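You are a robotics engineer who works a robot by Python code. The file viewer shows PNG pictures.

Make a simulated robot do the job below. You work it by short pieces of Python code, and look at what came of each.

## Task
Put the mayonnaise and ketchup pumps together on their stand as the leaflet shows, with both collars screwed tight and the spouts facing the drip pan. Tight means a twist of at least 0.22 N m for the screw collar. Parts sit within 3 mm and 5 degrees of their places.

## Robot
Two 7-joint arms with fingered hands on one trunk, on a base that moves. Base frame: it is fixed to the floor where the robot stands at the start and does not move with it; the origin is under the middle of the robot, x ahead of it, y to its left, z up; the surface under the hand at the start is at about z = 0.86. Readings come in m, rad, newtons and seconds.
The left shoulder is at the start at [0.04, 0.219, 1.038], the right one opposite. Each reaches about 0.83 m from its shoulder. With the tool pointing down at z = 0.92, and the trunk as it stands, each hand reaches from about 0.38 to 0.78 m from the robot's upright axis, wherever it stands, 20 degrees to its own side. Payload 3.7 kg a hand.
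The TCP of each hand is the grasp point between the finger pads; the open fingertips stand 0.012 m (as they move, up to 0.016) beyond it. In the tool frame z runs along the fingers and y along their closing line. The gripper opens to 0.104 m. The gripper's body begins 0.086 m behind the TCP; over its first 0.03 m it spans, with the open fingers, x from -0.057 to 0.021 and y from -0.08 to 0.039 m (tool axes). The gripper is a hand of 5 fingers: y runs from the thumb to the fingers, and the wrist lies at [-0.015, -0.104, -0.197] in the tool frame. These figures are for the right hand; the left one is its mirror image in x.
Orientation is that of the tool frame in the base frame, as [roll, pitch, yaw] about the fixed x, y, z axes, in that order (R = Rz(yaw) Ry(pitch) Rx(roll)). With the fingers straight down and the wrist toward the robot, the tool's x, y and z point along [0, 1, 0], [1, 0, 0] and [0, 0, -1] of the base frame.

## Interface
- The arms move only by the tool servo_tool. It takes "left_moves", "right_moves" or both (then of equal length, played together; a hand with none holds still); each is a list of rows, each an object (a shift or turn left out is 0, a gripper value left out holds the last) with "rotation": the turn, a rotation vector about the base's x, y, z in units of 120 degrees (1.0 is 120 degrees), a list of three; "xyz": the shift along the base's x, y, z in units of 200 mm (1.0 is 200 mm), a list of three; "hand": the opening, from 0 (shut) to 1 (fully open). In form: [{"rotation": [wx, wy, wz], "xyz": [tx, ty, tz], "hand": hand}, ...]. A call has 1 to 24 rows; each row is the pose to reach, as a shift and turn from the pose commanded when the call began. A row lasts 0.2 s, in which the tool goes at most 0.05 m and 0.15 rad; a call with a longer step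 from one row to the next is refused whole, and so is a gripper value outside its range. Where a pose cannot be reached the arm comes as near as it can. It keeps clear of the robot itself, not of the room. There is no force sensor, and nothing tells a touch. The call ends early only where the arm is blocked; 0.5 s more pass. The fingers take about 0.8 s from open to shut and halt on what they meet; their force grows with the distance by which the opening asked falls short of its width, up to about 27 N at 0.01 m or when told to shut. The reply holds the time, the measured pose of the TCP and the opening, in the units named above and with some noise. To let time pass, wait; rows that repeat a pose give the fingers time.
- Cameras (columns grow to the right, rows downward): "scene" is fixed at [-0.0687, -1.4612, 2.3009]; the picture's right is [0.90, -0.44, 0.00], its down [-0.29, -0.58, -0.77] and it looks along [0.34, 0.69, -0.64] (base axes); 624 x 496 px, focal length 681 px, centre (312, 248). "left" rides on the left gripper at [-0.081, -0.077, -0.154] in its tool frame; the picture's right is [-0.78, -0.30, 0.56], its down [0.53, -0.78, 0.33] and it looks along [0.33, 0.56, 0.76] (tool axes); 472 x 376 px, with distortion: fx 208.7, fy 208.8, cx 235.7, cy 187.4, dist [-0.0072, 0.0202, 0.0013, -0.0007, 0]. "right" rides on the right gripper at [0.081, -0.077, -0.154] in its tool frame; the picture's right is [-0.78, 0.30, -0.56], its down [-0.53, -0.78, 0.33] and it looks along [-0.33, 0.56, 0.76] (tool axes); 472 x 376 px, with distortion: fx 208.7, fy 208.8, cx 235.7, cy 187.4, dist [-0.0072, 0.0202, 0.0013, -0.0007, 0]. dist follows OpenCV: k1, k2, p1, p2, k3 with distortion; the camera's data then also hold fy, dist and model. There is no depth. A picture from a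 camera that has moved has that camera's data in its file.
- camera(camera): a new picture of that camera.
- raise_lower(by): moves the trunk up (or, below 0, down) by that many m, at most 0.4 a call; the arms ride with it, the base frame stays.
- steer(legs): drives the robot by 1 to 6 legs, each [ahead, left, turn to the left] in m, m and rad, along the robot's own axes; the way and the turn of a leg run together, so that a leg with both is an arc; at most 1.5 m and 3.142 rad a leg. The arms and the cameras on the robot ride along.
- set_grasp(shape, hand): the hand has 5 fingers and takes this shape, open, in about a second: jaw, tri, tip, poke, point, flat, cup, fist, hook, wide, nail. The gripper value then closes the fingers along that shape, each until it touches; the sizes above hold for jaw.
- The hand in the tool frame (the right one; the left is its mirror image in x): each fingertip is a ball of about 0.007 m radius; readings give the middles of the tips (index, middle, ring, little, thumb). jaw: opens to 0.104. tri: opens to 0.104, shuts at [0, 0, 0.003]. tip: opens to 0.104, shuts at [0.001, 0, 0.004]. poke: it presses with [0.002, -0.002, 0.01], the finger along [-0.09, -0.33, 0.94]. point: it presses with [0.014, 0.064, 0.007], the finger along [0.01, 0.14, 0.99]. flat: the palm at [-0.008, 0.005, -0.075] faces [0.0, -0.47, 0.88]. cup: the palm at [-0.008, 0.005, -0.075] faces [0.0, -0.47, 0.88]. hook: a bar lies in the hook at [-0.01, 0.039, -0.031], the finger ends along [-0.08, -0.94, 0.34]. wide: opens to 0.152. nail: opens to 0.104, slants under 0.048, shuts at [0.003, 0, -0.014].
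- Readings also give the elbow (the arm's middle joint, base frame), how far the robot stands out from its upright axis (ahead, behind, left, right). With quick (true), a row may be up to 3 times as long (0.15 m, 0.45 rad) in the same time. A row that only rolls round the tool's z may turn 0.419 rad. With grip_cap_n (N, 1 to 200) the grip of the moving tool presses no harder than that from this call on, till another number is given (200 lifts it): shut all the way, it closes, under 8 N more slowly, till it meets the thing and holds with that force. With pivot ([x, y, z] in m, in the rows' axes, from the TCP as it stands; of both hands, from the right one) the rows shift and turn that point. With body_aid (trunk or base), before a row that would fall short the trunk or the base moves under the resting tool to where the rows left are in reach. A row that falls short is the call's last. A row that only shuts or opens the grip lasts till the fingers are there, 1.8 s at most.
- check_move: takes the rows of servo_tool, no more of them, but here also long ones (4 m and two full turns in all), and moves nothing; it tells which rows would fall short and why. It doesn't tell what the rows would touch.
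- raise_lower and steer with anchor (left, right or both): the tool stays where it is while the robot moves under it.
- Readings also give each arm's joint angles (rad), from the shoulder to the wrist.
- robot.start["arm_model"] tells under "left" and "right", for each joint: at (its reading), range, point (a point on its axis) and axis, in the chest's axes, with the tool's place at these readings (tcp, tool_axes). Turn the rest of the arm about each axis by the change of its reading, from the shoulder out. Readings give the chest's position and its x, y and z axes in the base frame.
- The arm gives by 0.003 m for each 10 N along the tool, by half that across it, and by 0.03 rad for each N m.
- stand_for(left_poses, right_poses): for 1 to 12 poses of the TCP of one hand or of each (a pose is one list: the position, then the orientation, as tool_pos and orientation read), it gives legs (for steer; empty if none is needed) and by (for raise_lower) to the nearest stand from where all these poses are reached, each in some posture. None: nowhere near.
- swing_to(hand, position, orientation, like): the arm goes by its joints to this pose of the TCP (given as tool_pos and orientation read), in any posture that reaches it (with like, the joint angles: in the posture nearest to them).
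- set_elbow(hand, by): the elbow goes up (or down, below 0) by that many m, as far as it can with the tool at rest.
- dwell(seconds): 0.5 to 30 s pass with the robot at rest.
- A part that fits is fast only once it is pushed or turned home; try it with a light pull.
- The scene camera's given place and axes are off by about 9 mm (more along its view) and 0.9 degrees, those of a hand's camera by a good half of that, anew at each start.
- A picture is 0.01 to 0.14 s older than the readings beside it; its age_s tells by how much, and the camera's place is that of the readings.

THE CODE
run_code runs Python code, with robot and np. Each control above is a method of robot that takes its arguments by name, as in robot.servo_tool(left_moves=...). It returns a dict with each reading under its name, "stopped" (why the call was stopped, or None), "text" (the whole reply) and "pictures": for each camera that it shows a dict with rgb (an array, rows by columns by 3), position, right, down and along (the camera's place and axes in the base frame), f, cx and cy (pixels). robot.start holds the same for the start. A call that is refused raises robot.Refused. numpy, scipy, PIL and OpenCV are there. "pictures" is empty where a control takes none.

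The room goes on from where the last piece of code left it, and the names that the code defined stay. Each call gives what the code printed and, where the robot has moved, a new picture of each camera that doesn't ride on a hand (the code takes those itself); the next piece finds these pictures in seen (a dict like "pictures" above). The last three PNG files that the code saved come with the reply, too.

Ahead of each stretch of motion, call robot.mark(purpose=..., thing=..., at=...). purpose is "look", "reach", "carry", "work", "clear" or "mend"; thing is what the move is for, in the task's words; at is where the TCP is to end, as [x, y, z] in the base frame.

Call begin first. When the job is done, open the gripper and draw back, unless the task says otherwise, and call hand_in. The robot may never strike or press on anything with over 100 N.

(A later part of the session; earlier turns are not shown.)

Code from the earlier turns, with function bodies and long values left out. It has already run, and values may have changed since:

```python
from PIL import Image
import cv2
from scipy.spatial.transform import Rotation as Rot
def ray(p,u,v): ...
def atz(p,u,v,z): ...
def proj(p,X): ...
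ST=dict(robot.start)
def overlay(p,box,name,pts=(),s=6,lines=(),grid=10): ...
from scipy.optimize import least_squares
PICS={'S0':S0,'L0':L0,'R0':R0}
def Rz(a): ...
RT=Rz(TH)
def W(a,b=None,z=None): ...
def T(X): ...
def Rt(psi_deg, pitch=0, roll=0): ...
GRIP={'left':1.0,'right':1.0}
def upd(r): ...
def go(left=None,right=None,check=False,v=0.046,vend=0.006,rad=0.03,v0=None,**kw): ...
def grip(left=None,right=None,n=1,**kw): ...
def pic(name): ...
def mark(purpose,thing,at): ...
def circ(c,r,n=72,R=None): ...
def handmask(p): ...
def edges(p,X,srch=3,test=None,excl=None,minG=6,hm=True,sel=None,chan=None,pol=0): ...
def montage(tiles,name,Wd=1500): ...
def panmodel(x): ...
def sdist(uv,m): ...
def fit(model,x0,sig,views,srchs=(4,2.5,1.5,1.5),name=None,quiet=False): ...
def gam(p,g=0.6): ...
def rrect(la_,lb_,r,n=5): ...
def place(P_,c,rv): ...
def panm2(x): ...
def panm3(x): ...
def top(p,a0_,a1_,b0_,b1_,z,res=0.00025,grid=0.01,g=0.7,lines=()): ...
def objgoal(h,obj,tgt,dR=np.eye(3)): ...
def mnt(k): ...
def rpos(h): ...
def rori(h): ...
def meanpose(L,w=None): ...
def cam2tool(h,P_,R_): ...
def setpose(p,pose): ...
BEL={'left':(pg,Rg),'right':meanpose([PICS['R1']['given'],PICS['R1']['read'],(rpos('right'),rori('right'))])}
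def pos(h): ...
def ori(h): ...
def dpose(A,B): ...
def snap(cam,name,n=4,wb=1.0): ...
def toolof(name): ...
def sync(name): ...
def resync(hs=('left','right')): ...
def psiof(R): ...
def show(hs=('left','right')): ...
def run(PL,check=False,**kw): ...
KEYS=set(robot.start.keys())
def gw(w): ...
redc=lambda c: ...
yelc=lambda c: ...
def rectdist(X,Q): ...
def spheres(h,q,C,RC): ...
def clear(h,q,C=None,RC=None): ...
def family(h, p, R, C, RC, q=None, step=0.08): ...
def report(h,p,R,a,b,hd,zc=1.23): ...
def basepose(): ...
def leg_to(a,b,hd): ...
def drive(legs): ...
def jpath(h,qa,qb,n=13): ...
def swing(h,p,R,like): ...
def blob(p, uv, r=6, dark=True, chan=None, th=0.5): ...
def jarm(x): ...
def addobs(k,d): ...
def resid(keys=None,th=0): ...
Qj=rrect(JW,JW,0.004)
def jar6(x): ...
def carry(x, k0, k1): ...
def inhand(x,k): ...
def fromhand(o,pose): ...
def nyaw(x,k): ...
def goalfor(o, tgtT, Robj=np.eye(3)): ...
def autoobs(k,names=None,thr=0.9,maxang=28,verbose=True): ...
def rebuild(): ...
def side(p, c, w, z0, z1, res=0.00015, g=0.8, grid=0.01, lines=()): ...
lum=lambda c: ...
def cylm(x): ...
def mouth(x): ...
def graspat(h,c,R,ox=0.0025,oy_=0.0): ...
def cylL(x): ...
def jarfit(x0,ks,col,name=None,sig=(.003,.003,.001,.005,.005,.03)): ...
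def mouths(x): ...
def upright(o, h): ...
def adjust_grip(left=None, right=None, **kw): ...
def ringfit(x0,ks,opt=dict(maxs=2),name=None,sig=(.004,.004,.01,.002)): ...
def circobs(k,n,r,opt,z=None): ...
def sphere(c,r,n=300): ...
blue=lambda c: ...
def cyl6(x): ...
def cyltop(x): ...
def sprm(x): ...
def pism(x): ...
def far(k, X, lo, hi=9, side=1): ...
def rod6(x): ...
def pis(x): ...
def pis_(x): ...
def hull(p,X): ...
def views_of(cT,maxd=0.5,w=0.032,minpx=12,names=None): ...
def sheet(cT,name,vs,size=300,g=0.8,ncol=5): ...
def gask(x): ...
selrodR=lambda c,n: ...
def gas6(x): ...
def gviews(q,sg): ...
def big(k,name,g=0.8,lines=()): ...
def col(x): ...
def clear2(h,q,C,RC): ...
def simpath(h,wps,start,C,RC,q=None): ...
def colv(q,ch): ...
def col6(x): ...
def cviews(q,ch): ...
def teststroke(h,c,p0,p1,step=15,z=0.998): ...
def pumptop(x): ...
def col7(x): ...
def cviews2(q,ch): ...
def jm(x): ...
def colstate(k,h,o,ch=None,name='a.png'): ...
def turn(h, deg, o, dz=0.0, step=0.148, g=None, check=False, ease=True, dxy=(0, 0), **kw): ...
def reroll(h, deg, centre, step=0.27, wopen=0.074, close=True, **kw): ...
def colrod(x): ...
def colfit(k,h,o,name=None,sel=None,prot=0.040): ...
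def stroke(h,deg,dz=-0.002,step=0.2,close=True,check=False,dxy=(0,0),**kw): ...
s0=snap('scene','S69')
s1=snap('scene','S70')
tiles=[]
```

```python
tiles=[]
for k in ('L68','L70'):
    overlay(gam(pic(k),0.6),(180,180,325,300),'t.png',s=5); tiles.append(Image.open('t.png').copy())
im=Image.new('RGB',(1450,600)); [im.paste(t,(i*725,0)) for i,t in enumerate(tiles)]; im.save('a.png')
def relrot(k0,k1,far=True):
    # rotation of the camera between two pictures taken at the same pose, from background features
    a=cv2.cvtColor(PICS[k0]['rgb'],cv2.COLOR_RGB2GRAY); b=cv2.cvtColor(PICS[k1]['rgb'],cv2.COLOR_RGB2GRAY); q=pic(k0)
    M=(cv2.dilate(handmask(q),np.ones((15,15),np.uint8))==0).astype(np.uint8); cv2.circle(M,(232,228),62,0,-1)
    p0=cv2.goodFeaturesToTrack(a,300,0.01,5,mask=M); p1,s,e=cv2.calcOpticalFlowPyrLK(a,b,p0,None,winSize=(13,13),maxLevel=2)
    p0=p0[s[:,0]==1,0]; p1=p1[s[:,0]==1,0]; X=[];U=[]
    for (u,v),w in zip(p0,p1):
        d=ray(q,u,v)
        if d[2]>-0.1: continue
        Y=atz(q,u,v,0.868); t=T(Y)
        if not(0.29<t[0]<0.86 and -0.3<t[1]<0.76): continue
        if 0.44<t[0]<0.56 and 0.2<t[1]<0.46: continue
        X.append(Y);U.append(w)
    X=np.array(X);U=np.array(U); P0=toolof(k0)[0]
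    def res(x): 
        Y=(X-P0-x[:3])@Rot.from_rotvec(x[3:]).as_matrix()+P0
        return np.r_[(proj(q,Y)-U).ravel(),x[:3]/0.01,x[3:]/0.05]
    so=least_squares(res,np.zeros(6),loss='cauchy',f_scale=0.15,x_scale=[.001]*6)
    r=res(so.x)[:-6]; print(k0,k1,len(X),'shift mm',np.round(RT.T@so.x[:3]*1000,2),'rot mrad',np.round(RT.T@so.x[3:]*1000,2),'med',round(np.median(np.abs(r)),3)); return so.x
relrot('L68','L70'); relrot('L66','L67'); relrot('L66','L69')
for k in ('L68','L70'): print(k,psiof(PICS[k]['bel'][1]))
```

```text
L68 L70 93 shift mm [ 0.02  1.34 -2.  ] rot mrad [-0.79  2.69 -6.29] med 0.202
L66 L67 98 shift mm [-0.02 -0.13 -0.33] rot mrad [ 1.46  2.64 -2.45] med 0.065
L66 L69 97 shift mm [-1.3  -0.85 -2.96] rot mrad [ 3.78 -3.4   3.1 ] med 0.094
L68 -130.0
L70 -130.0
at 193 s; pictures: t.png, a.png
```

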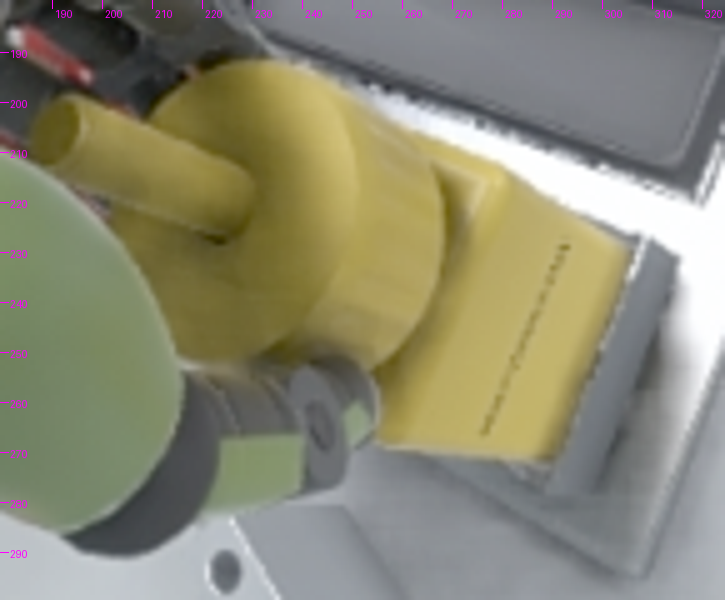

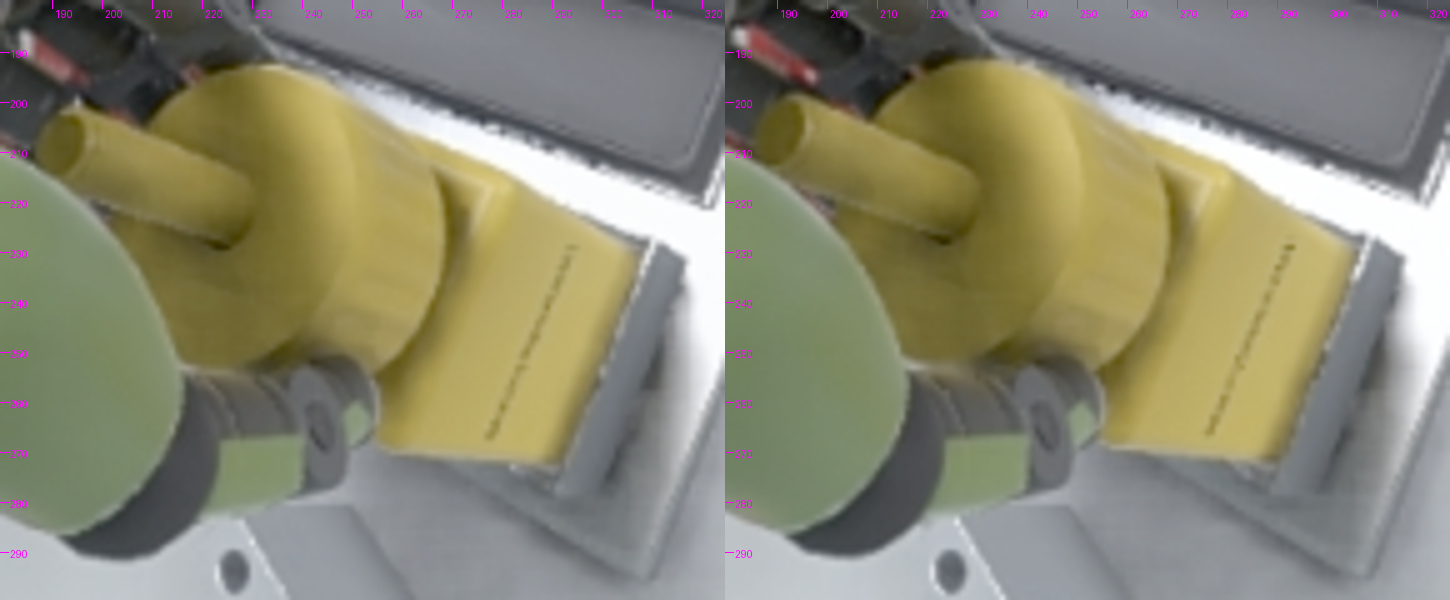

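```python
reroll('left',215,pos('left'),close=True,grip_cap_n=6); show(['left'])
l=snap('left','L71'); colstate('L71','left',np.array([0,0,-0.010])); colfit('L71','left',np.array([0,0,-0.010]),prot=0.043)
```

```text
left T [0.5085 0.3932 0.998 ] psi 84.85 tilt [ 0.15 -0.22] read-cmd [ 0.5  2.7 -2.8] [-4. -3. -3.] w 0.046 elb [0.354 0.546 1.275] q [ 1.74  0.07 -1.91  1.36  1.51 -1.86  2.66]
t 198.9 base [0.0098 0.303 ] hd 3.2 chest z 1.2278
L71 cam-cmd [ 0.6  1.2 -2.1] [-3. -1. -0.] read-cmd [ 0.5  2.7 -2.8] [-4. -3. -3.]
hole [0.5083 0.3918 1.0092]
L71 [ 0.5074  0.3901  1.01    0.0051 -0.0096 -0.0008 -0.0006  0.0421]
at 199 s; pictures: scene, a.png
```

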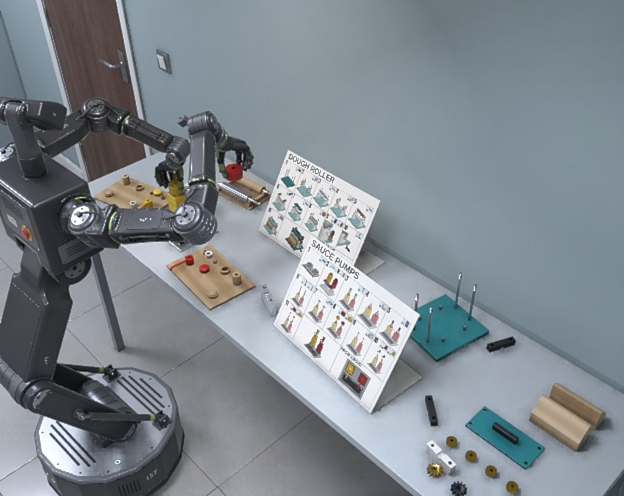

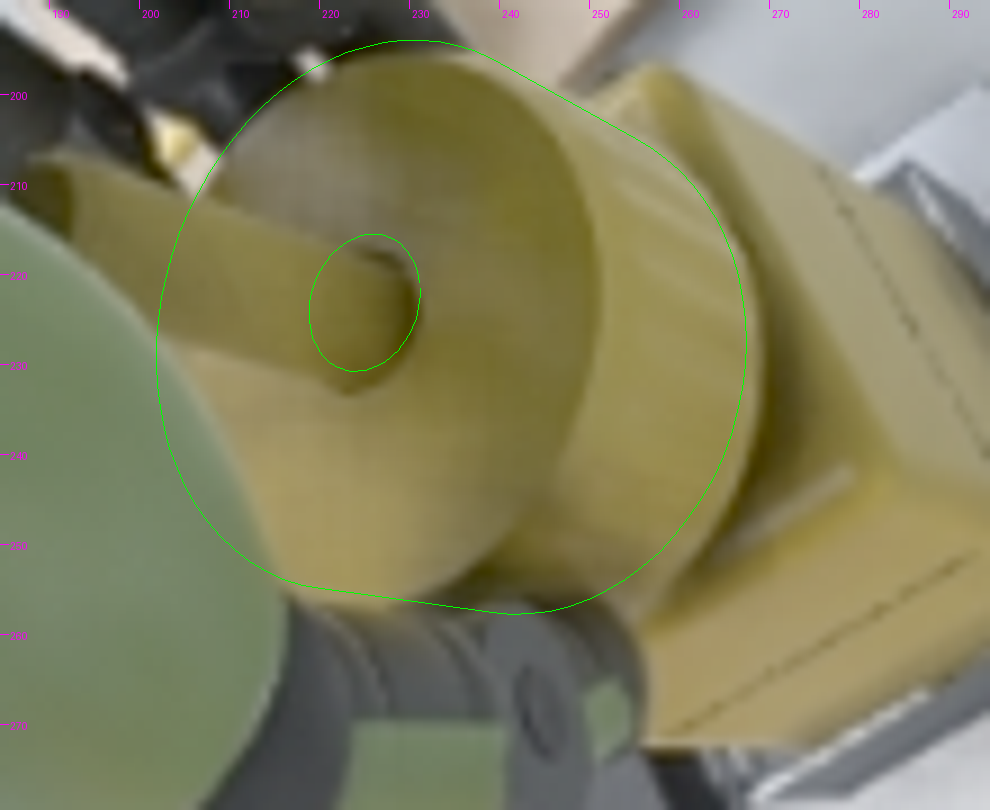

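```python
stroke('left',-215,dz=-0.002,dxy=(-0.0002,-0.0006),close=False); show(['left'])
l=snap('left','L72'); colfit('L72','left',np.array([0,0,-0.010]),prot=0.044); relrot('L70','L72')
tiles=[]
for k in ('L70','L72'):
    overlay(gam(pic(k),0.6),(180,180,325,300),'t.png',s=5); tiles.append(Image.open('t.png').copy())
im=Image.new('RGB',(1450,600)); [im.paste(t,(i*725,0)) for i,t in enumerate(tiles)]; im.save('a.png')
import os; os.remove('t.png')
```

```text
left T [0.5078 0.3914 0.9976] psi -129.84 tilt [-0.15  0.08] read-cmd [-0.   1.5 -1.2] [1. 3. 3.] w 0.0439 elb [0.343 0.625 1.223] q [ 1.55  0.33 -1.65  1.05  2.24 -1.52 -1.65]
t 203.6 base [0.0098 0.303 ] hd 3.1 chest z 1.2285
L72 cam-cmd [ 0.7  0.3 -0.9] [0. 2. 2.] read-cmd [-0.   1.5 -1.2] [1. 3. 3.]
L72 [0.5092 0.3927 1.0094 0.0197 0.0139 0.0002 0.     0.043 ]
L70 L72 102 shift mm [-0.5  -0.81 -2.57] rot mrad [ 1.85 -1.46  6.92] med 0.144
at 204 s; pictures: scene, a.png
```

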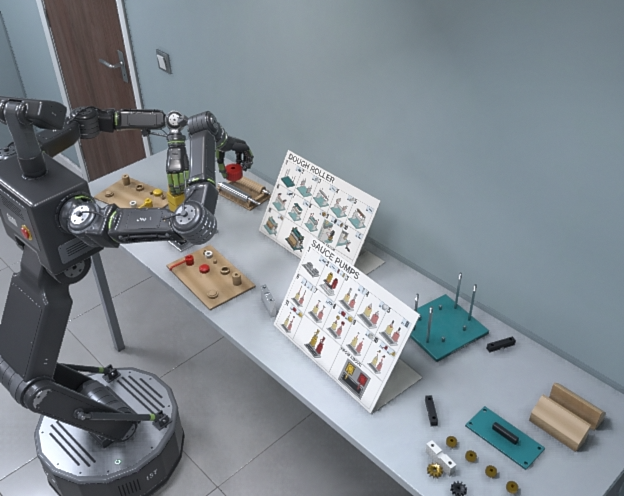

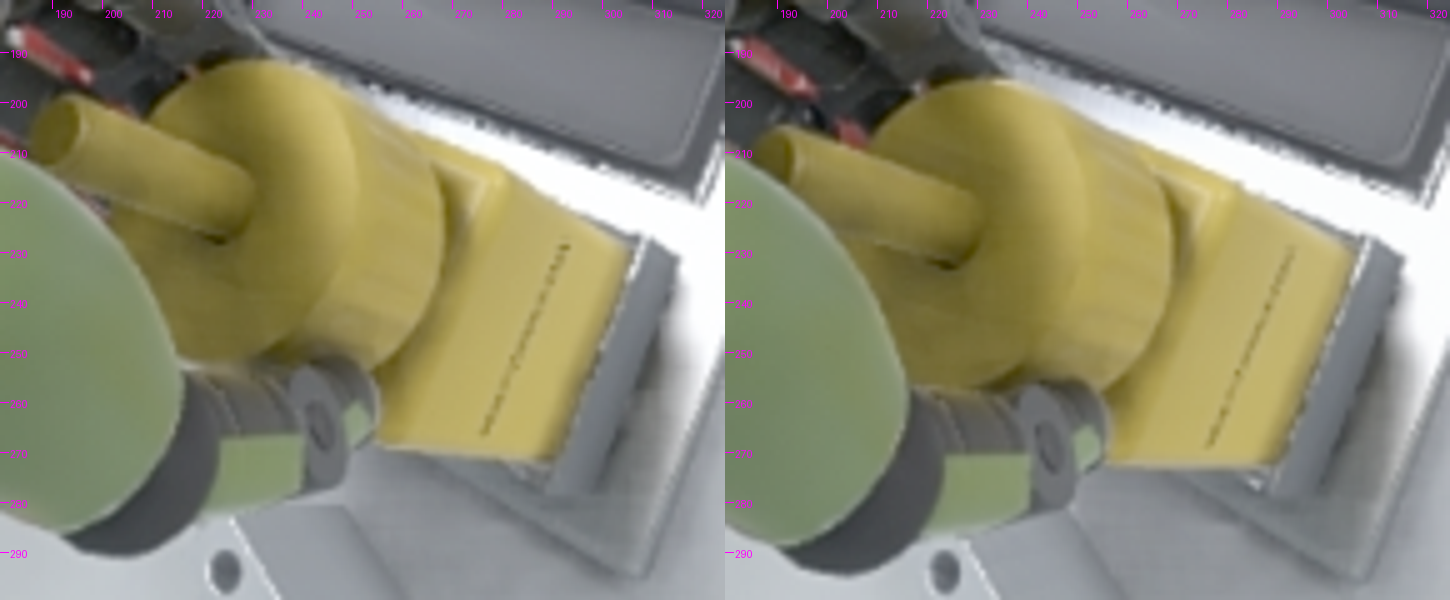

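```python
reroll('left',215,pos('left'),close=False); show(['left'])
l=snap('left','L73'); colstate('L73','left',np.array([0,0,-0.010])); x=colfit('L73','left',np.array([0,0,-0.010]),prot=0.044,name='b.png')
print(inhand(np.r_[x[:3],0,0,0],'L73')[0]); relrot('L69','L73'); relrot('L66','L73')
```

```text
left T [0.5073 0.3917 0.9972] psi 84.97 tilt [-0.03 -0.32] read-cmd [-0.5  1.8 -1.6] [-6.  0. -1.] w 0.066 elb [0.354 0.547 1.28 ] q [ 1.75  0.06 -1.93  1.36  1.53 -1.84  2.66]
t 208.2 base [0.0098 0.303 ] hd 3.1 chest z 1.2292
L73 cam-cmd [-0.4  0.4 -2.2] [-3. -0. -0.] read-cmd [-0.5  1.8 -1.6] [-6.  0. -1.]
hole [0.5075 0.3907 1.0075]
L73 [ 0.5075  0.3903  1.0084 -0.0065 -0.0184 -0.0003 -0.0002  0.0441]
[-0.0001 -0.0003 -0.0108]
L69 L73 96 shift mm [ 0.53  1.81 -3.63] rot mrad [-1.97  2.75 -4.05] med 0.096
L66 L73 95 shift mm [-0.55  1.12 -6.21] rot mrad [ 0.48  1.14 -0.79] med 0.1
at 208 s; pictures: scene, a.png, b.png
```

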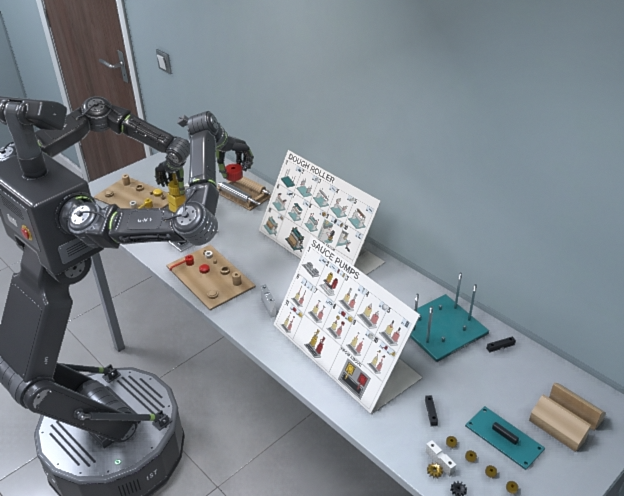

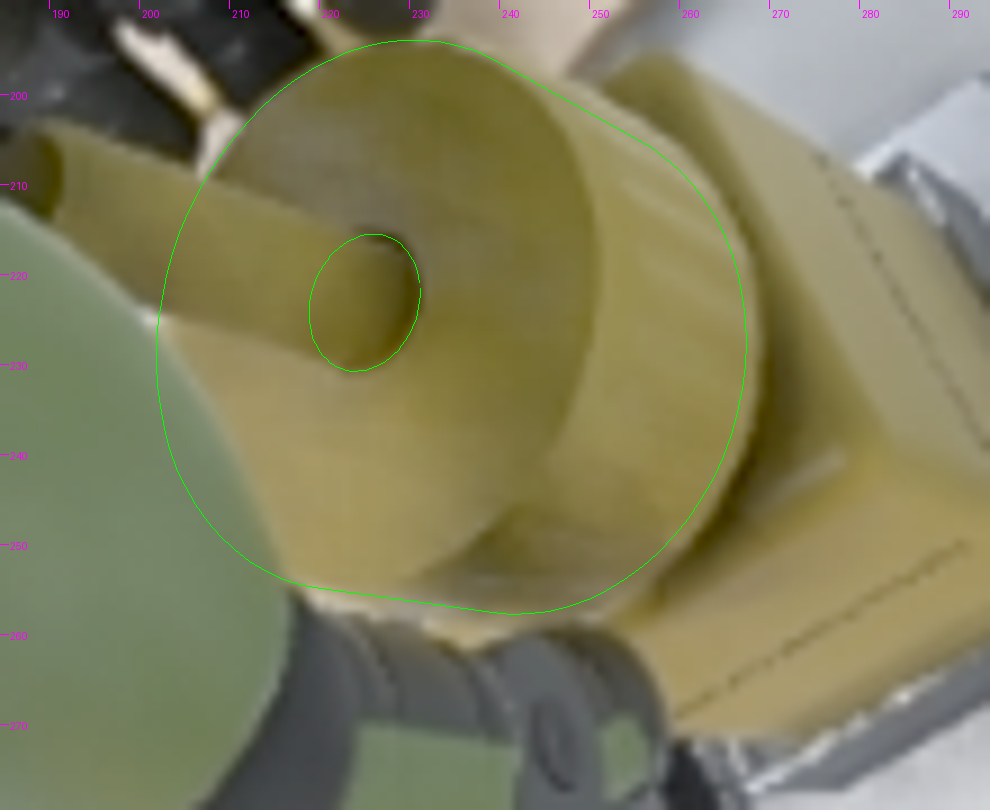

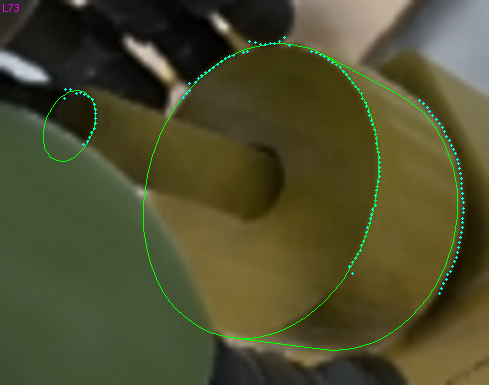

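```python
def pair(k0,k1,box=(180,180,325,300),name='a.png',s=5):
    tiles=[]
    for k in (k0,k1):
        overlay(gam(pic(k),0.6),box,'/tmp/t_.png',s=s); tiles.append(Image.open('/tmp/t_.png').copy())
    w,h_=tiles[0].size; im=Image.new('RGB',(2*w,h_)); [im.paste(t,(i*w,0)) for i,t in enumerate(tiles)]; im.save(name)
stroke('left',-215,dz=-0.0015,grip_cap_n=6); show(['left']); print(np.array(ST['left_fingertips']).reshape(-1,3))
l=snap('left','L74'); colfit('L74','left',np.array([0,0,-0.010]),prot=0.045); relrot('L72','L74'); relrot('L68','L74')
pair('L72','L74')
```

```text
left T [0.5122 0.3869 0.9979] psi -130.07 tilt [ 0.26 -0.49] read-cmd [ 4.4 -3.   0.6] [-9. -5. -1.] w 0.0327 elb [0.341 0.623 1.223] q [ 1.55  0.33 -1.66  1.04  2.25 -1.52 -1.66]
t 213.5 base [0.0097 0.3029] hd 3.1 chest z 1.228
[[-0.0045  0.0231  0.0037]
 [ 0.011   0.0183  0.0031]
 [ 0.0276  0.0165  0.0002]
 [ 0.0433  0.0175 -0.012 ]
 [-0.0002 -0.0253  0.0014]]
L74 cam-cmd [ 4.  -4.2  1.9] [-9. -3.  2.] read-cmd [ 4.4 -3.   0.6] [-9. -5. -1.]
L74 [ 0.5083  0.388   1.008  -0.0006 -0.0015 -0.0001 -0.      0.0444]
L72 L74 96 shift mm [ 4.12 -5.67  2.18] rot mrad [-7.09 -3.1   1.7 ] med 1.048
L68 L74 88 shift mm [ 3.58 -4.27 -2.89] rot mrad [-9.24 -2.9   3.11] med 0.654
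at 213 s; pictures: scene, t_.png, a.png
```

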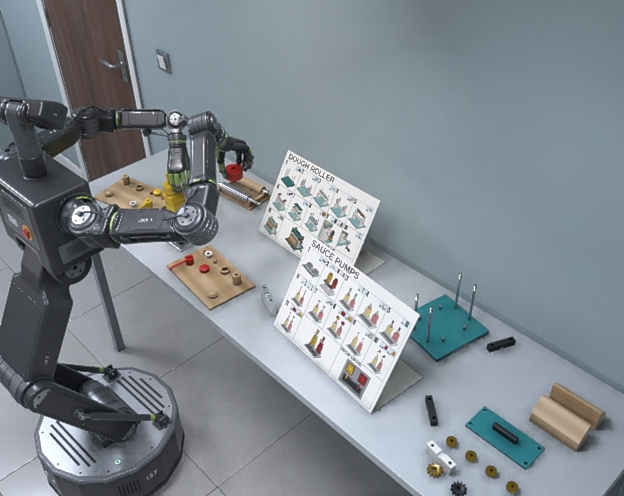

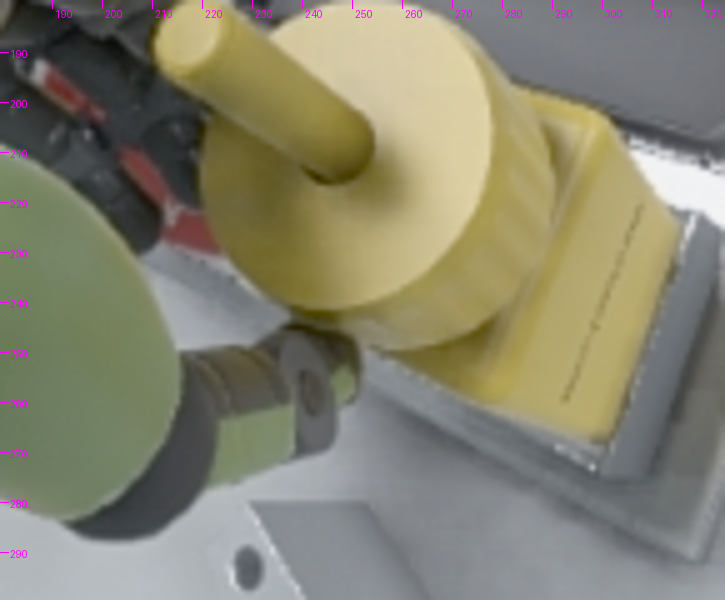

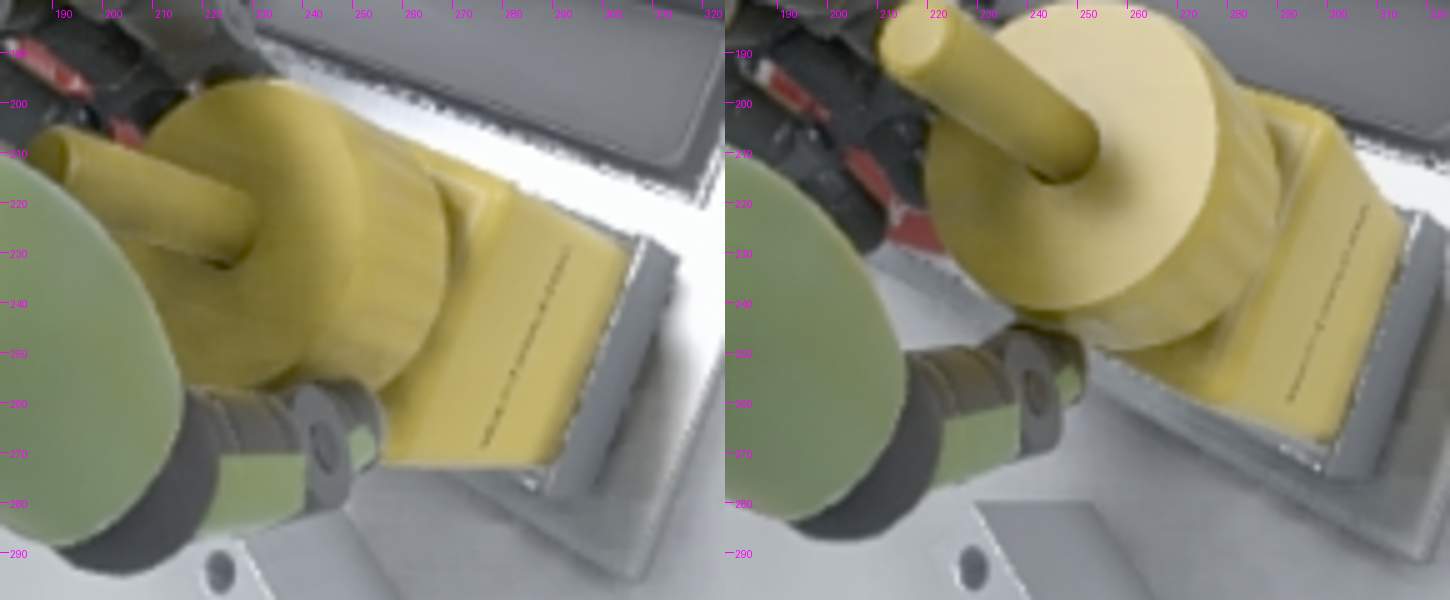

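```python
l=pic('L74'); s=snap('scene','S74')
pk=lambda c,z,r:[W(c[0]+x*r,c[1]+y*r,z) for x,y in((1,1),(1,-1),(-1,-1),(-1,1),(1,1))]
plate=[W(a,b,0.870) for a,b in((0.394,0.230),(0.553,0.230),(0.553,0.439),(0.394,0.439),(0.394,0.230))]
overlay(gam(l,0.7),(190,130,380,320),'a.png',s=6,lines=[plate,pk((0.5082,0.3908),0.900,0.0295)],grid=20)
overlay(gam(pic('L72'),0.7),(190,130,380,320),'b.png',s=6,lines=[plate,pk((0.5082,0.3908),0.900,0.0295)],grid=20)
pair('S70','S74',(135,150,235,265),'c.png',s=7)
```

```text
at 213 s; pictures: b.png, t_.png, c.png
```

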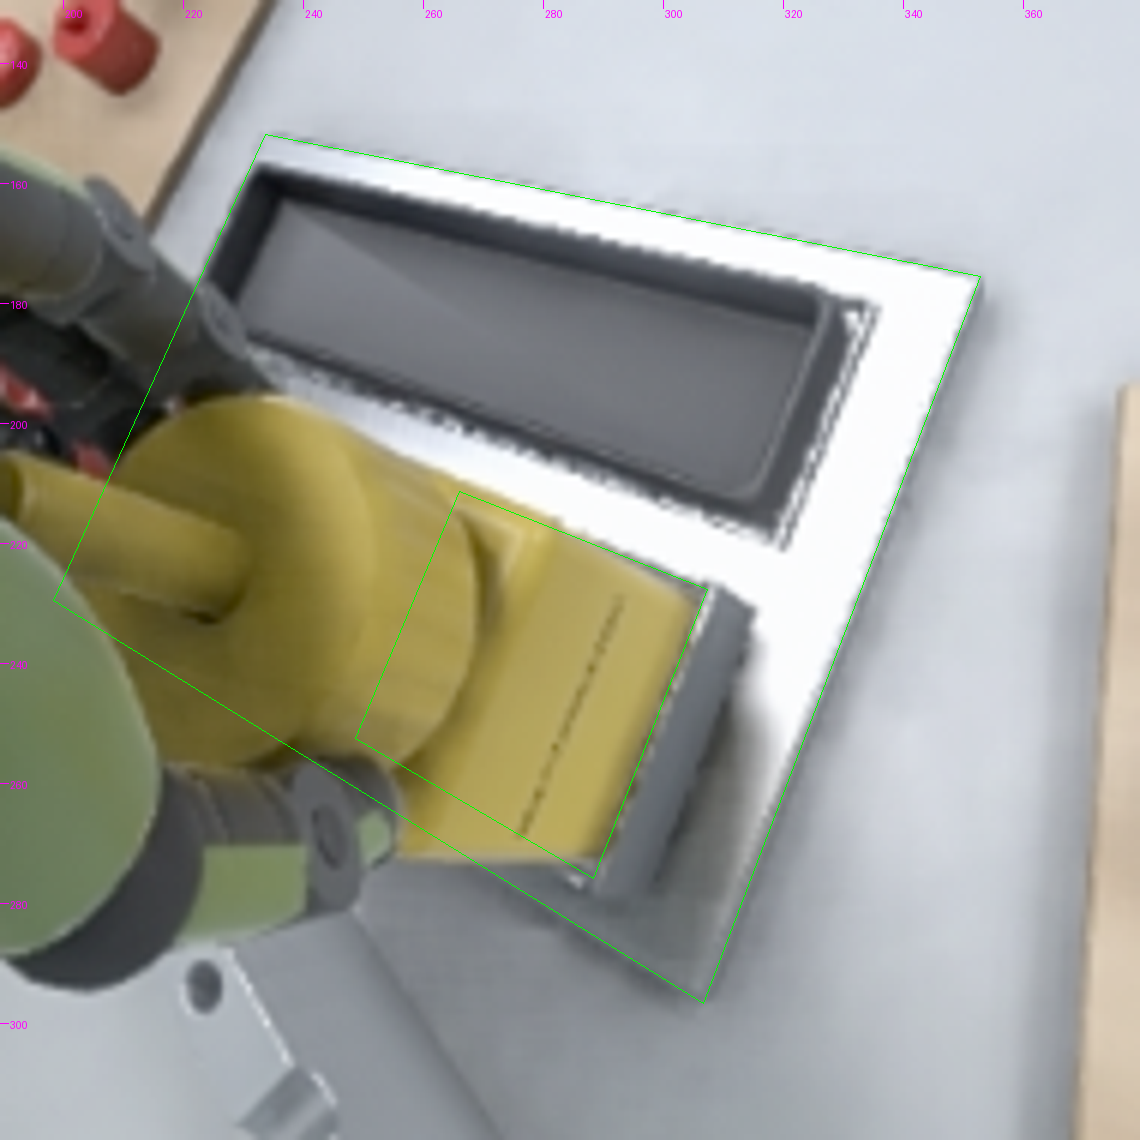

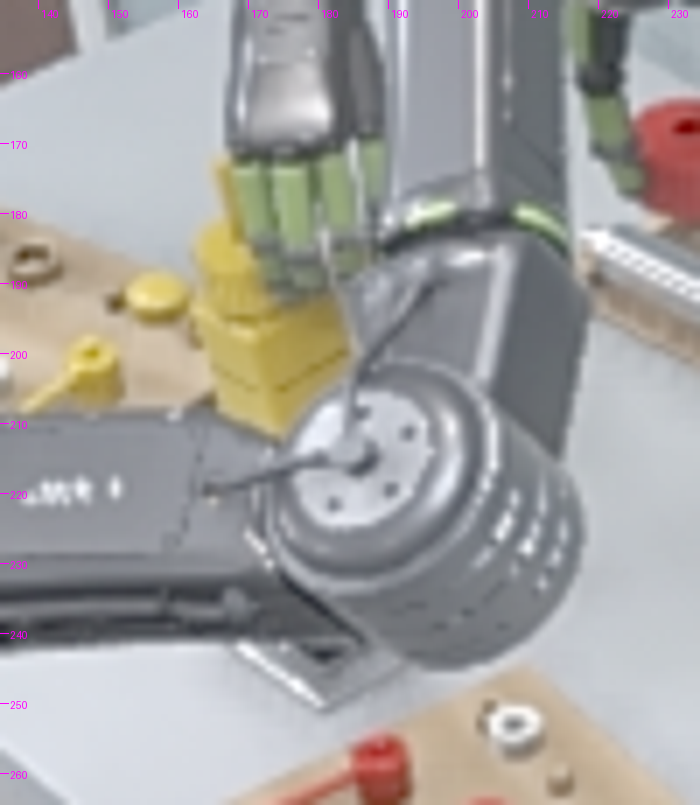

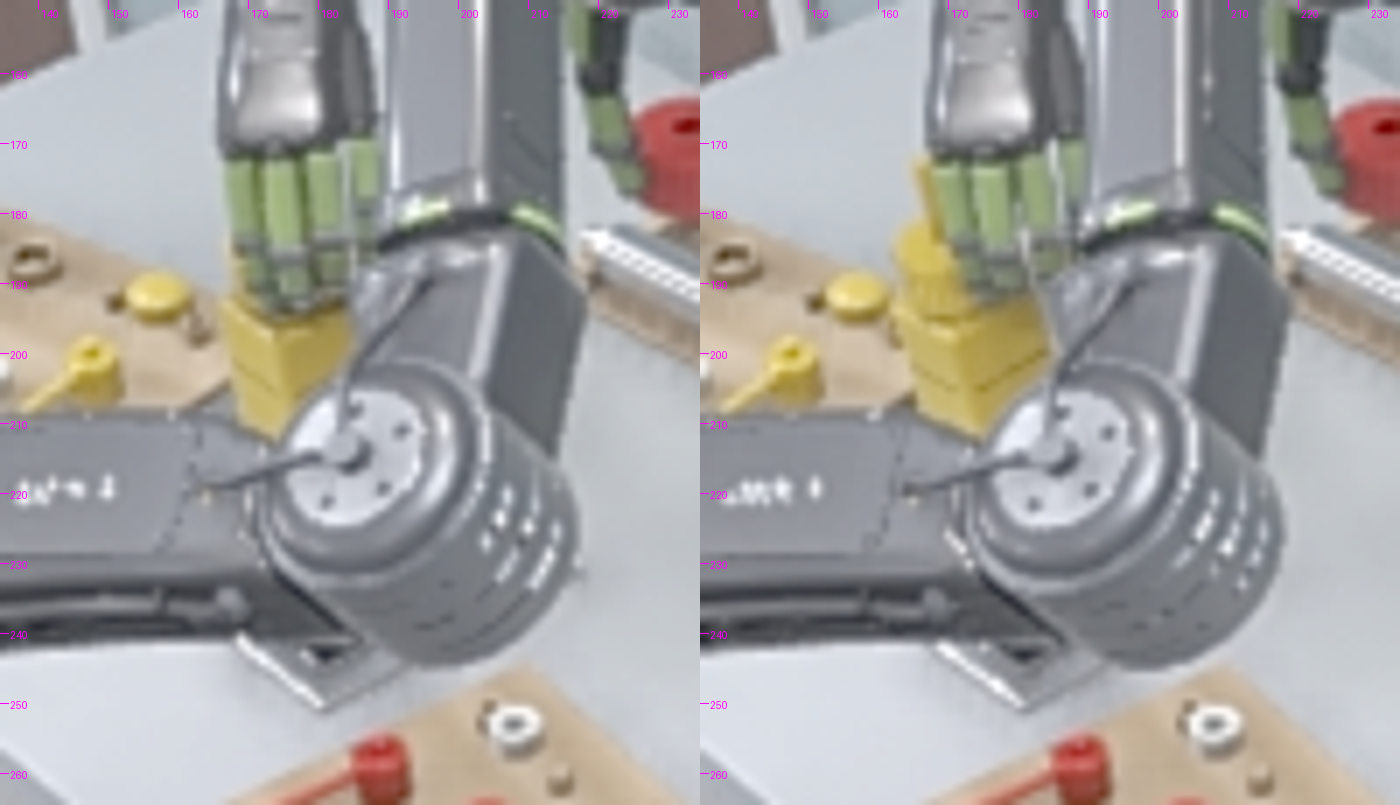

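```python
def pair(k0,k1,box=(180,180,325,300),name='a.png',s=5):
    tiles=[]
    for k in (k0,k1):
        q=gam(pic(k),0.6); im=Image.fromarray(q['rgb']).crop(box); tiles.append(im.resize((im.width*s,im.height*s),Image.BICUBIC))
    w,h_=tiles[0].size; im=Image.new('RGB',(2*w,h_)); [im.paste(t,(i*w,0)) for i,t in enumerate(tiles)]; im.save(name)
l=pic('L74')
def pump6(x):
    f=lambda P_:place(P_,W(x[:3]),x[3:6])
    return {'top':f(circ([0,0,0],0.0262)),'out':f(np.r_[circ([0,0,0],0.0262),circ([0,0,-0.029],0.0262)]),'jar':f(np.r_[Qj*1.012+[0,0,-0.0365],Qj*1.012+[0,0,-0.112]]),'rtop':f(circ([0,0,0.0455],0.0052))}
x0=np.r_[T(atz(l,247,210,1.008)),-0.1,-0.1,0]; print(x0)
x=fit(pump6,x0,[.005,.005,.002,.1,.1,.05],[(l,'top',dict(maxs=4,minG=3,hm=False,sel=lambda c,n:c[1]>196 or c[0]>240)),(l,'rtop',dict(maxs=4,minG=3,hm=False)),(l,'jar',dict(maxs=4,minG=4,chan=yelc,pol=1,hm=False,sel=lambda c,n:c[0]>283 or (c[1]>249 and c[0]>256)))],srchs=(6,4,2.5,1.5),name='b.png')
print(np.rad2deg(x[3:]), 'jar foot',T(place(np.array([[0,0,-0.1326]]),W(x[:3]),x[3:6])[0]))
overlay(gam(l,0.7),(190,130,380,320),'a.png',s=6,lines=[plate,pk((0.5082,0.3908),0.900,0.0295)],grid=20)
```

```text
[ 0.4931  0.4031  1.008  -0.1    -0.1     0.    ]
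fit [ 0.4922  0.4029  1.0086 -0.0584 -0.0849  0.0428] 
 +- [0.0001 0.0001 0.0002 0.0013 0.0019 0.0069]
   [('L74', 'top', 160, 0.15), ('L74', 'rtop', 41, 0.96), ('L74', 'jar', 139, 0.16)]
[-3.3433 -4.8668  2.4543] jar foot [0.5036 0.3954 0.8767]
at 213 s; pictures: b.png, a.png
```

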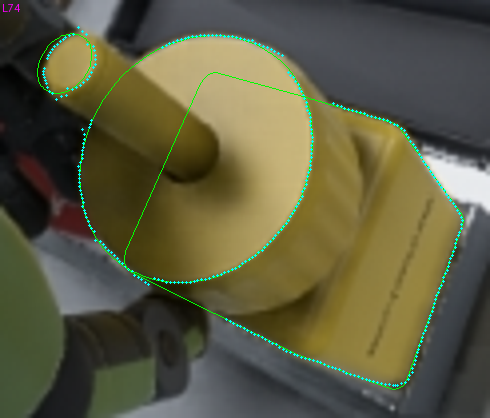

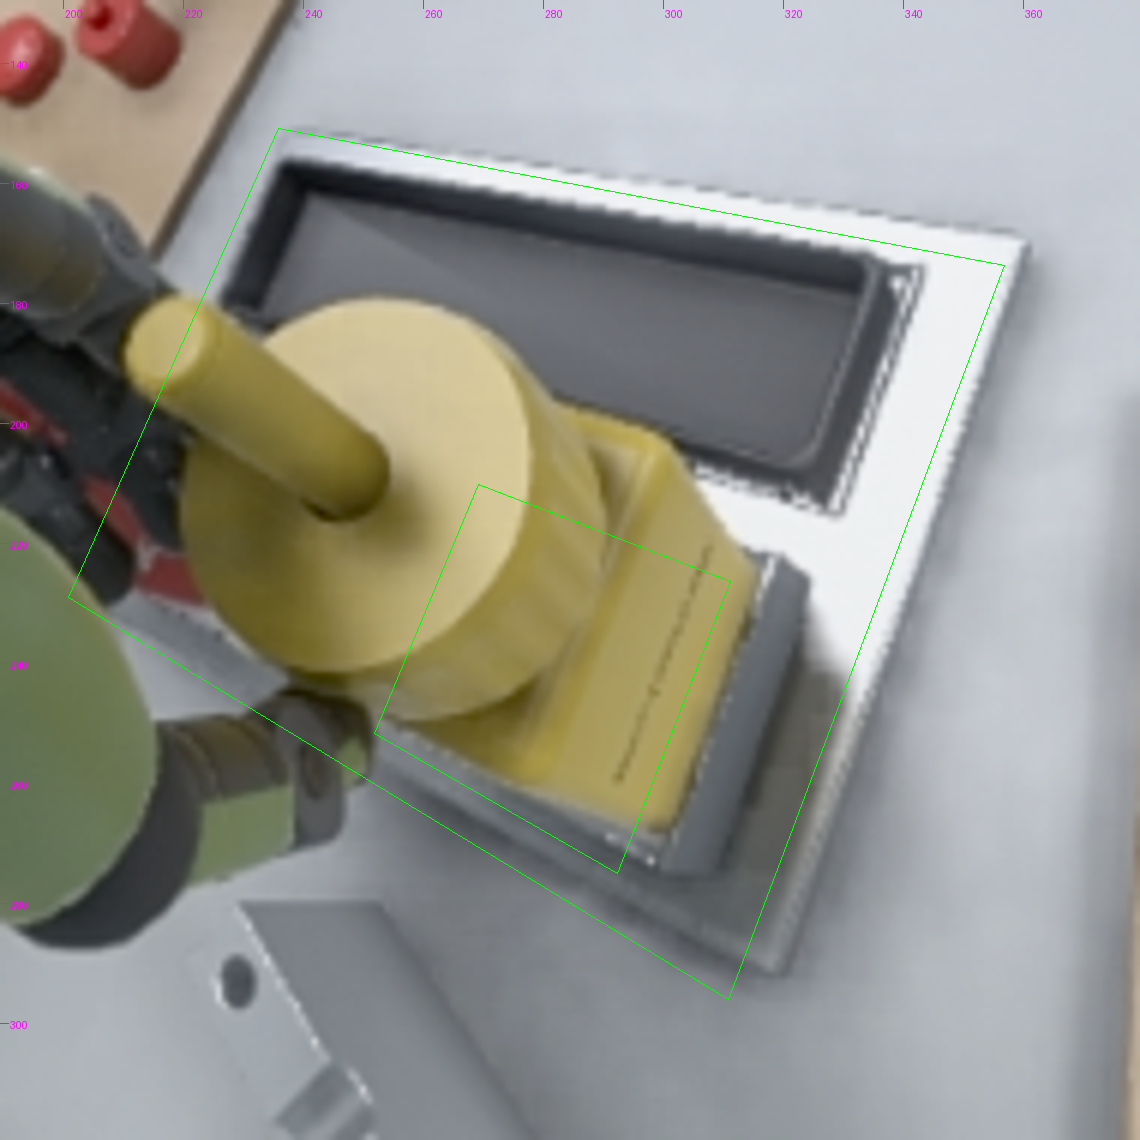

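```python
mark('mend','yellow screw collar',pos('left'))
grip(left=gw(0.088),grip_cap_n=20); show(['left'])
l=snap('left','L75')
x0=np.r_[T(atz(l,232,222,1.008)),0,0,0.03]
overlay(gam(l,0.7),(170,130,380,320),'a.png',s=5,lines=[plate,pk((0.5082,0.3908),0.900,0.0295)],grid=20)
```

```text
left T [0.5075 0.3916 0.9979] psi -130.19 tilt [-0.09  0.34] read-cmd [-0.3  1.7  0.6] [ 6.  2. -3.] w 0.0892 elb [0.34  0.625 1.221] q [ 1.55  0.33 -1.66  1.04  2.24 -1.53 -1.66]
t 215.0 base [0.0098 0.303 ] hd 3.1 chest z 1.2283
L75 cam-cmd [ 1.   0.6 -1.8] [ 7.  1. -4.] read-cmd [-0.3  1.7  0.6] [ 6.  2. -3.]
at 215 s; pictures: scene, a.png
```

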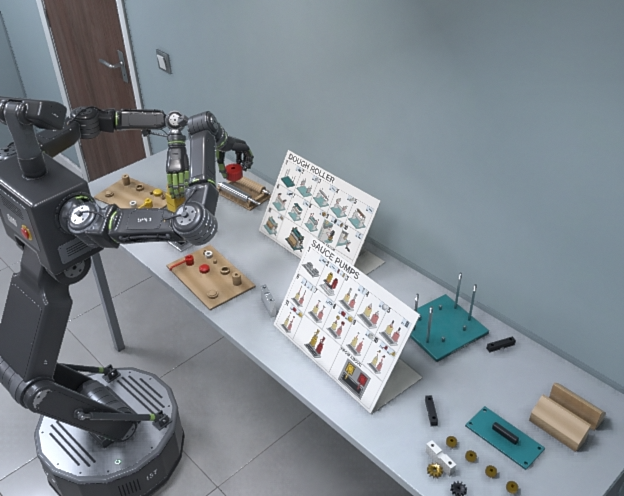

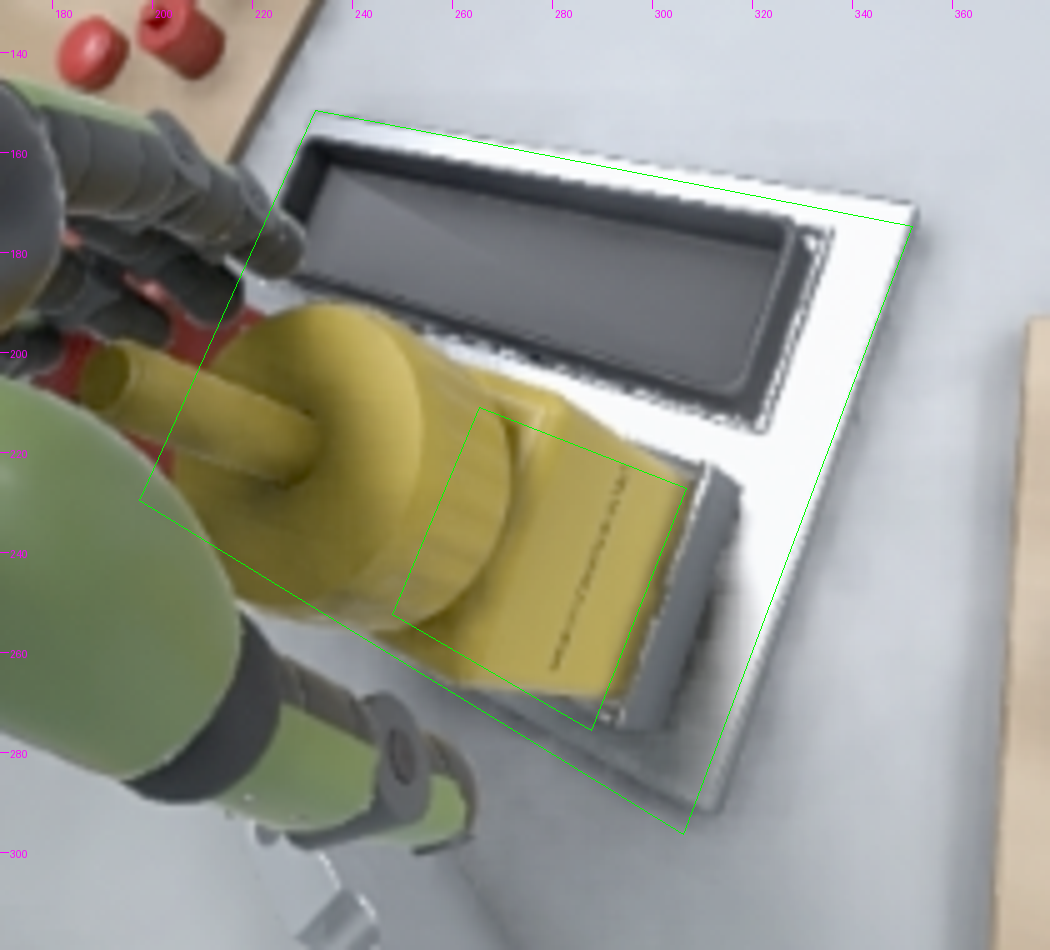

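```python
def standm(x):
    c=np.array([0.4735,0.3345]); R2=Rz(x[2])[:2,:2]
    P_=[np.r_[c+x[:2]+R2@(np.array(p)-c),z] for p in((0.394,0.230),(0.553,0.230),(0.553,0.439),(0.394,0.439)) for z in(0.870,0.862)]
    return {'plate':np.array([W(p) for p in P_])}
def standfit(k,x0=(0,0,0),name=None,sel=None):
    q=pic(k); return fit(standm,x0,[.006,.006,.05],[(q,'plate',dict(maxs=6,minG=3,sel=sel))],srchs=(6,4,2.5,1.5),name=name,quiet=True)
selS=lambda c,n:(c[0]>238 and c[1]<180) or c[0]>305 or (c[1]>270 and c[0]>270) or (c[1]<168 and c[0]>226)
for k in ('L68','L70','L72','L74','L75'): print(k,standfit(k,sel=selS,name='b.png'))
def pumpfit(k,x0,name=None,quiet=True):
    q=pic(k)
    V=[(q,'top',dict(maxs=3,minG=2,sel=lambda c,n:n[0]>0.3 or n[1]<-0.5)),(q,'out',dict(maxs=3,minG=3,sel=lambda c,n:n[0]>0.6 and c[0]>258)),(q,'jar',dict(maxs=3,minG=4,chan=yelc,pol=1,sel=lambda c,n:c[0]>272 or (c[1]>264 and c[0]>262)))]
    return fit(pump6,x0,[.004,.004,.001,.02,.02,.05],V,srchs=(4,2.5,1.5),name=name,quiet=quiet)
x=pumpfit('L75',[0.504,0.394,1.0075,0,0,0.02],'a.png',False); print(inhand(x,'L75')[0])
```

```text
L68 [ 0.0007 -0.0019 -0.0003]
L70 [ 0.0009 -0.0021  0.0024]
L72 [ 0.0005 -0.0022  0.0008]
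L74 [0.0053 0.003  0.0312]
L75 [ 0.0012 -0.0003  0.0257]
fit [0.5044 0.3911 1.0066 0.0154 0.0015 0.0351] 
 +- [0.0001 0.0003 0.0004 0.0022 0.0029 0.0096]
   [('L75', 'top', 97, 0.15), ('L75', 'out', 50, 1.28), ('L75', 'jar', 115, 0.21)]
[-0.0031  0.002  -0.0097]
at 215 s; pictures: b.png, a.png
```

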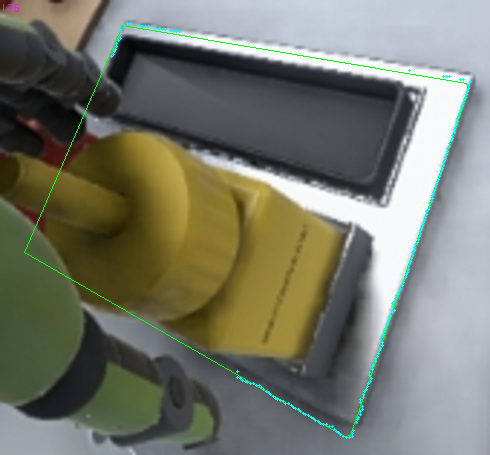

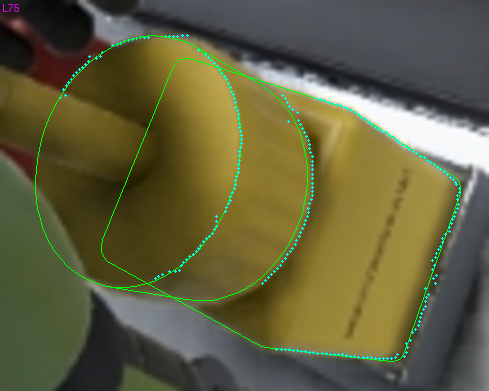

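```python
sync('L75'); RL=Rt(-95); oT=np.array([0.003,0.0,-0.011])
pg=W(x[0],x[1],1.0068)-RL@oT
mark('reach','yellow screw collar',pg)
go(left=[(pg,RL,gw(0.066))],v=0.045,vend=0.02); show(['left'])
l=snap('left','L76'); x=pumpfit('L76',x,'a.png',False); print(inhand(x,'L76')[0])
```

```text
left T [0.5008 0.392  0.9953] psi -95.01 tilt [ 0.05 -0.04] read-cmd [-0.6  0.7 -0.5] [-1. -1. -0.] w 0.0634 elb [0.309 0.694 1.235] q [ 1.61  0.57 -1.74  1.45  2.17 -1.03 -1.04]
t 216.7 base [0.0098 0.303 ] hd 3.1 chest z 1.2302
L76 cam-cmd [-0.3  1.  -0.4] [-1.  1.  1.] read-cmd [-0.6  0.7 -0.5] [-1. -1. -0.]
fit [0.5053 0.3918 1.0067 0.0365 0.0254 0.0397] 
 +- [0.0004 0.0004 0.0009 0.0026 0.0024 0.0064]
   [('L76', 'top', 56, 0.2), ('L76', 'out', 40, 0.27), ('L76', 'jar', 111, 0.16)]
[ 0.0043 -0.0002 -0.0111]
at 217 s; pictures: scene, a.png
```

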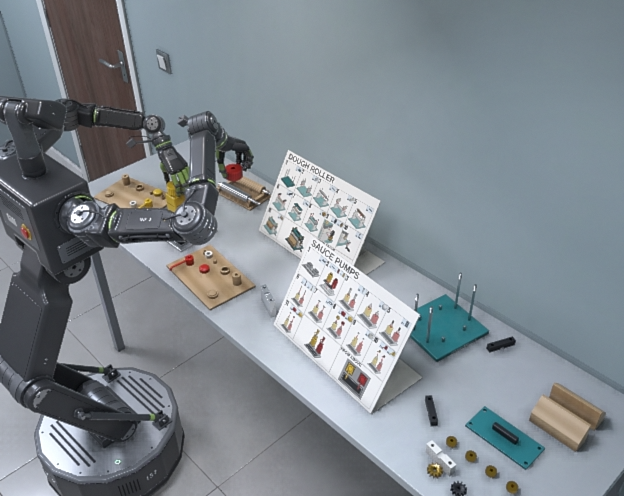

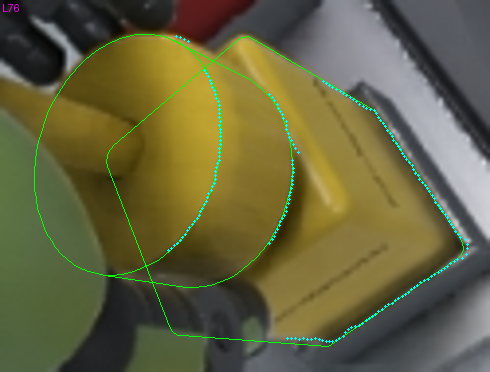

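```python
def yawlag(k):
    P=PICS[k]; a=Rot.from_matrix(P['given'][1]@P['bel'][1].T).as_rotvec()[2]; b=Rot.from_matrix(P['read'][1]@P['bel'][1].T).as_rotvec()[2]; return round(a*1000,1),round(b*1000,1)
mark('work','yellow screw collar',pos('left'))
grip(left=0,grip_cap_n=25); l=snap('left','L77'); x77=pumpfit('L77',x); print(np.round(x77,4),inhand(x77,'L77')[0]); print(np.array(ST['left_fingertips']).reshape(-1,3))
oT=np.array([0.004,0.0,-0.011])
turn('left',-8,oT,step=0.05); show(['left']); l=snap('left','L78'); x78=pumpfit('L78',x77); print(np.round(x78,4),inhand(x78,'L78')[0]); print(np.array(ST['left_fingertips']).reshape(-1,3))
print(yawlag('L77'),yawlag('L78'))
pair('L77','L78',(190,175,330,305))
```

```text
L77 cam-cmd [-1.3 -0.1  0.5] [-2.  4. -2.] read-cmd [-1.1  1.2 -0.7] [-0.  3. -2.]
[0.5055 0.3925 1.0061 0.0282 0.0292 0.0376] [ 0.0048 -0.0012 -0.0104]
[[-0.0057  0.0276  0.004 ]
 [ 0.0113  0.0283  0.0038]
 [ 0.027   0.0233  0.0001]
 [ 0.0418  0.0241 -0.0123]
 [-0.001  -0.0335  0.0029]]
left T [0.5022 0.3928 0.996 ] psi -102.74 tilt [-0.22  0.08] read-cmd [0.8 0.9 0.2] [1. 4. 5.] w 0.0378 elb [0.317 0.681 1.234] q [ 1.58  0.52 -1.71  1.36  2.2  -1.14 -1.18]
t 219.0 base [0.0098 0.303 ] hd 3.2 chest z 1.2303
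L78 cam-cmd [-1.  -0.5  0. ] [0. 6. 5.] read-cmd [0.8 0.9 0.2] [1. 4. 5.]
[0.5049 0.3912 1.0058 0.0348 0.0245 0.0436] [ 0.0036 -0.     -0.0099]
[[-0.0057  0.0276  0.004 ]
 [ 0.0111  0.0262  0.0038]
 [ 0.0264  0.0197 -0.0002]
 [ 0.042   0.0228 -0.0119]
 [-0.0048 -0.0318  0.0026]]
(np.float64(-2.0), np.float64(-2.1)) (np.float64(5.5), np.float64(4.5))
at 219 s; pictures: scene, a.png
```

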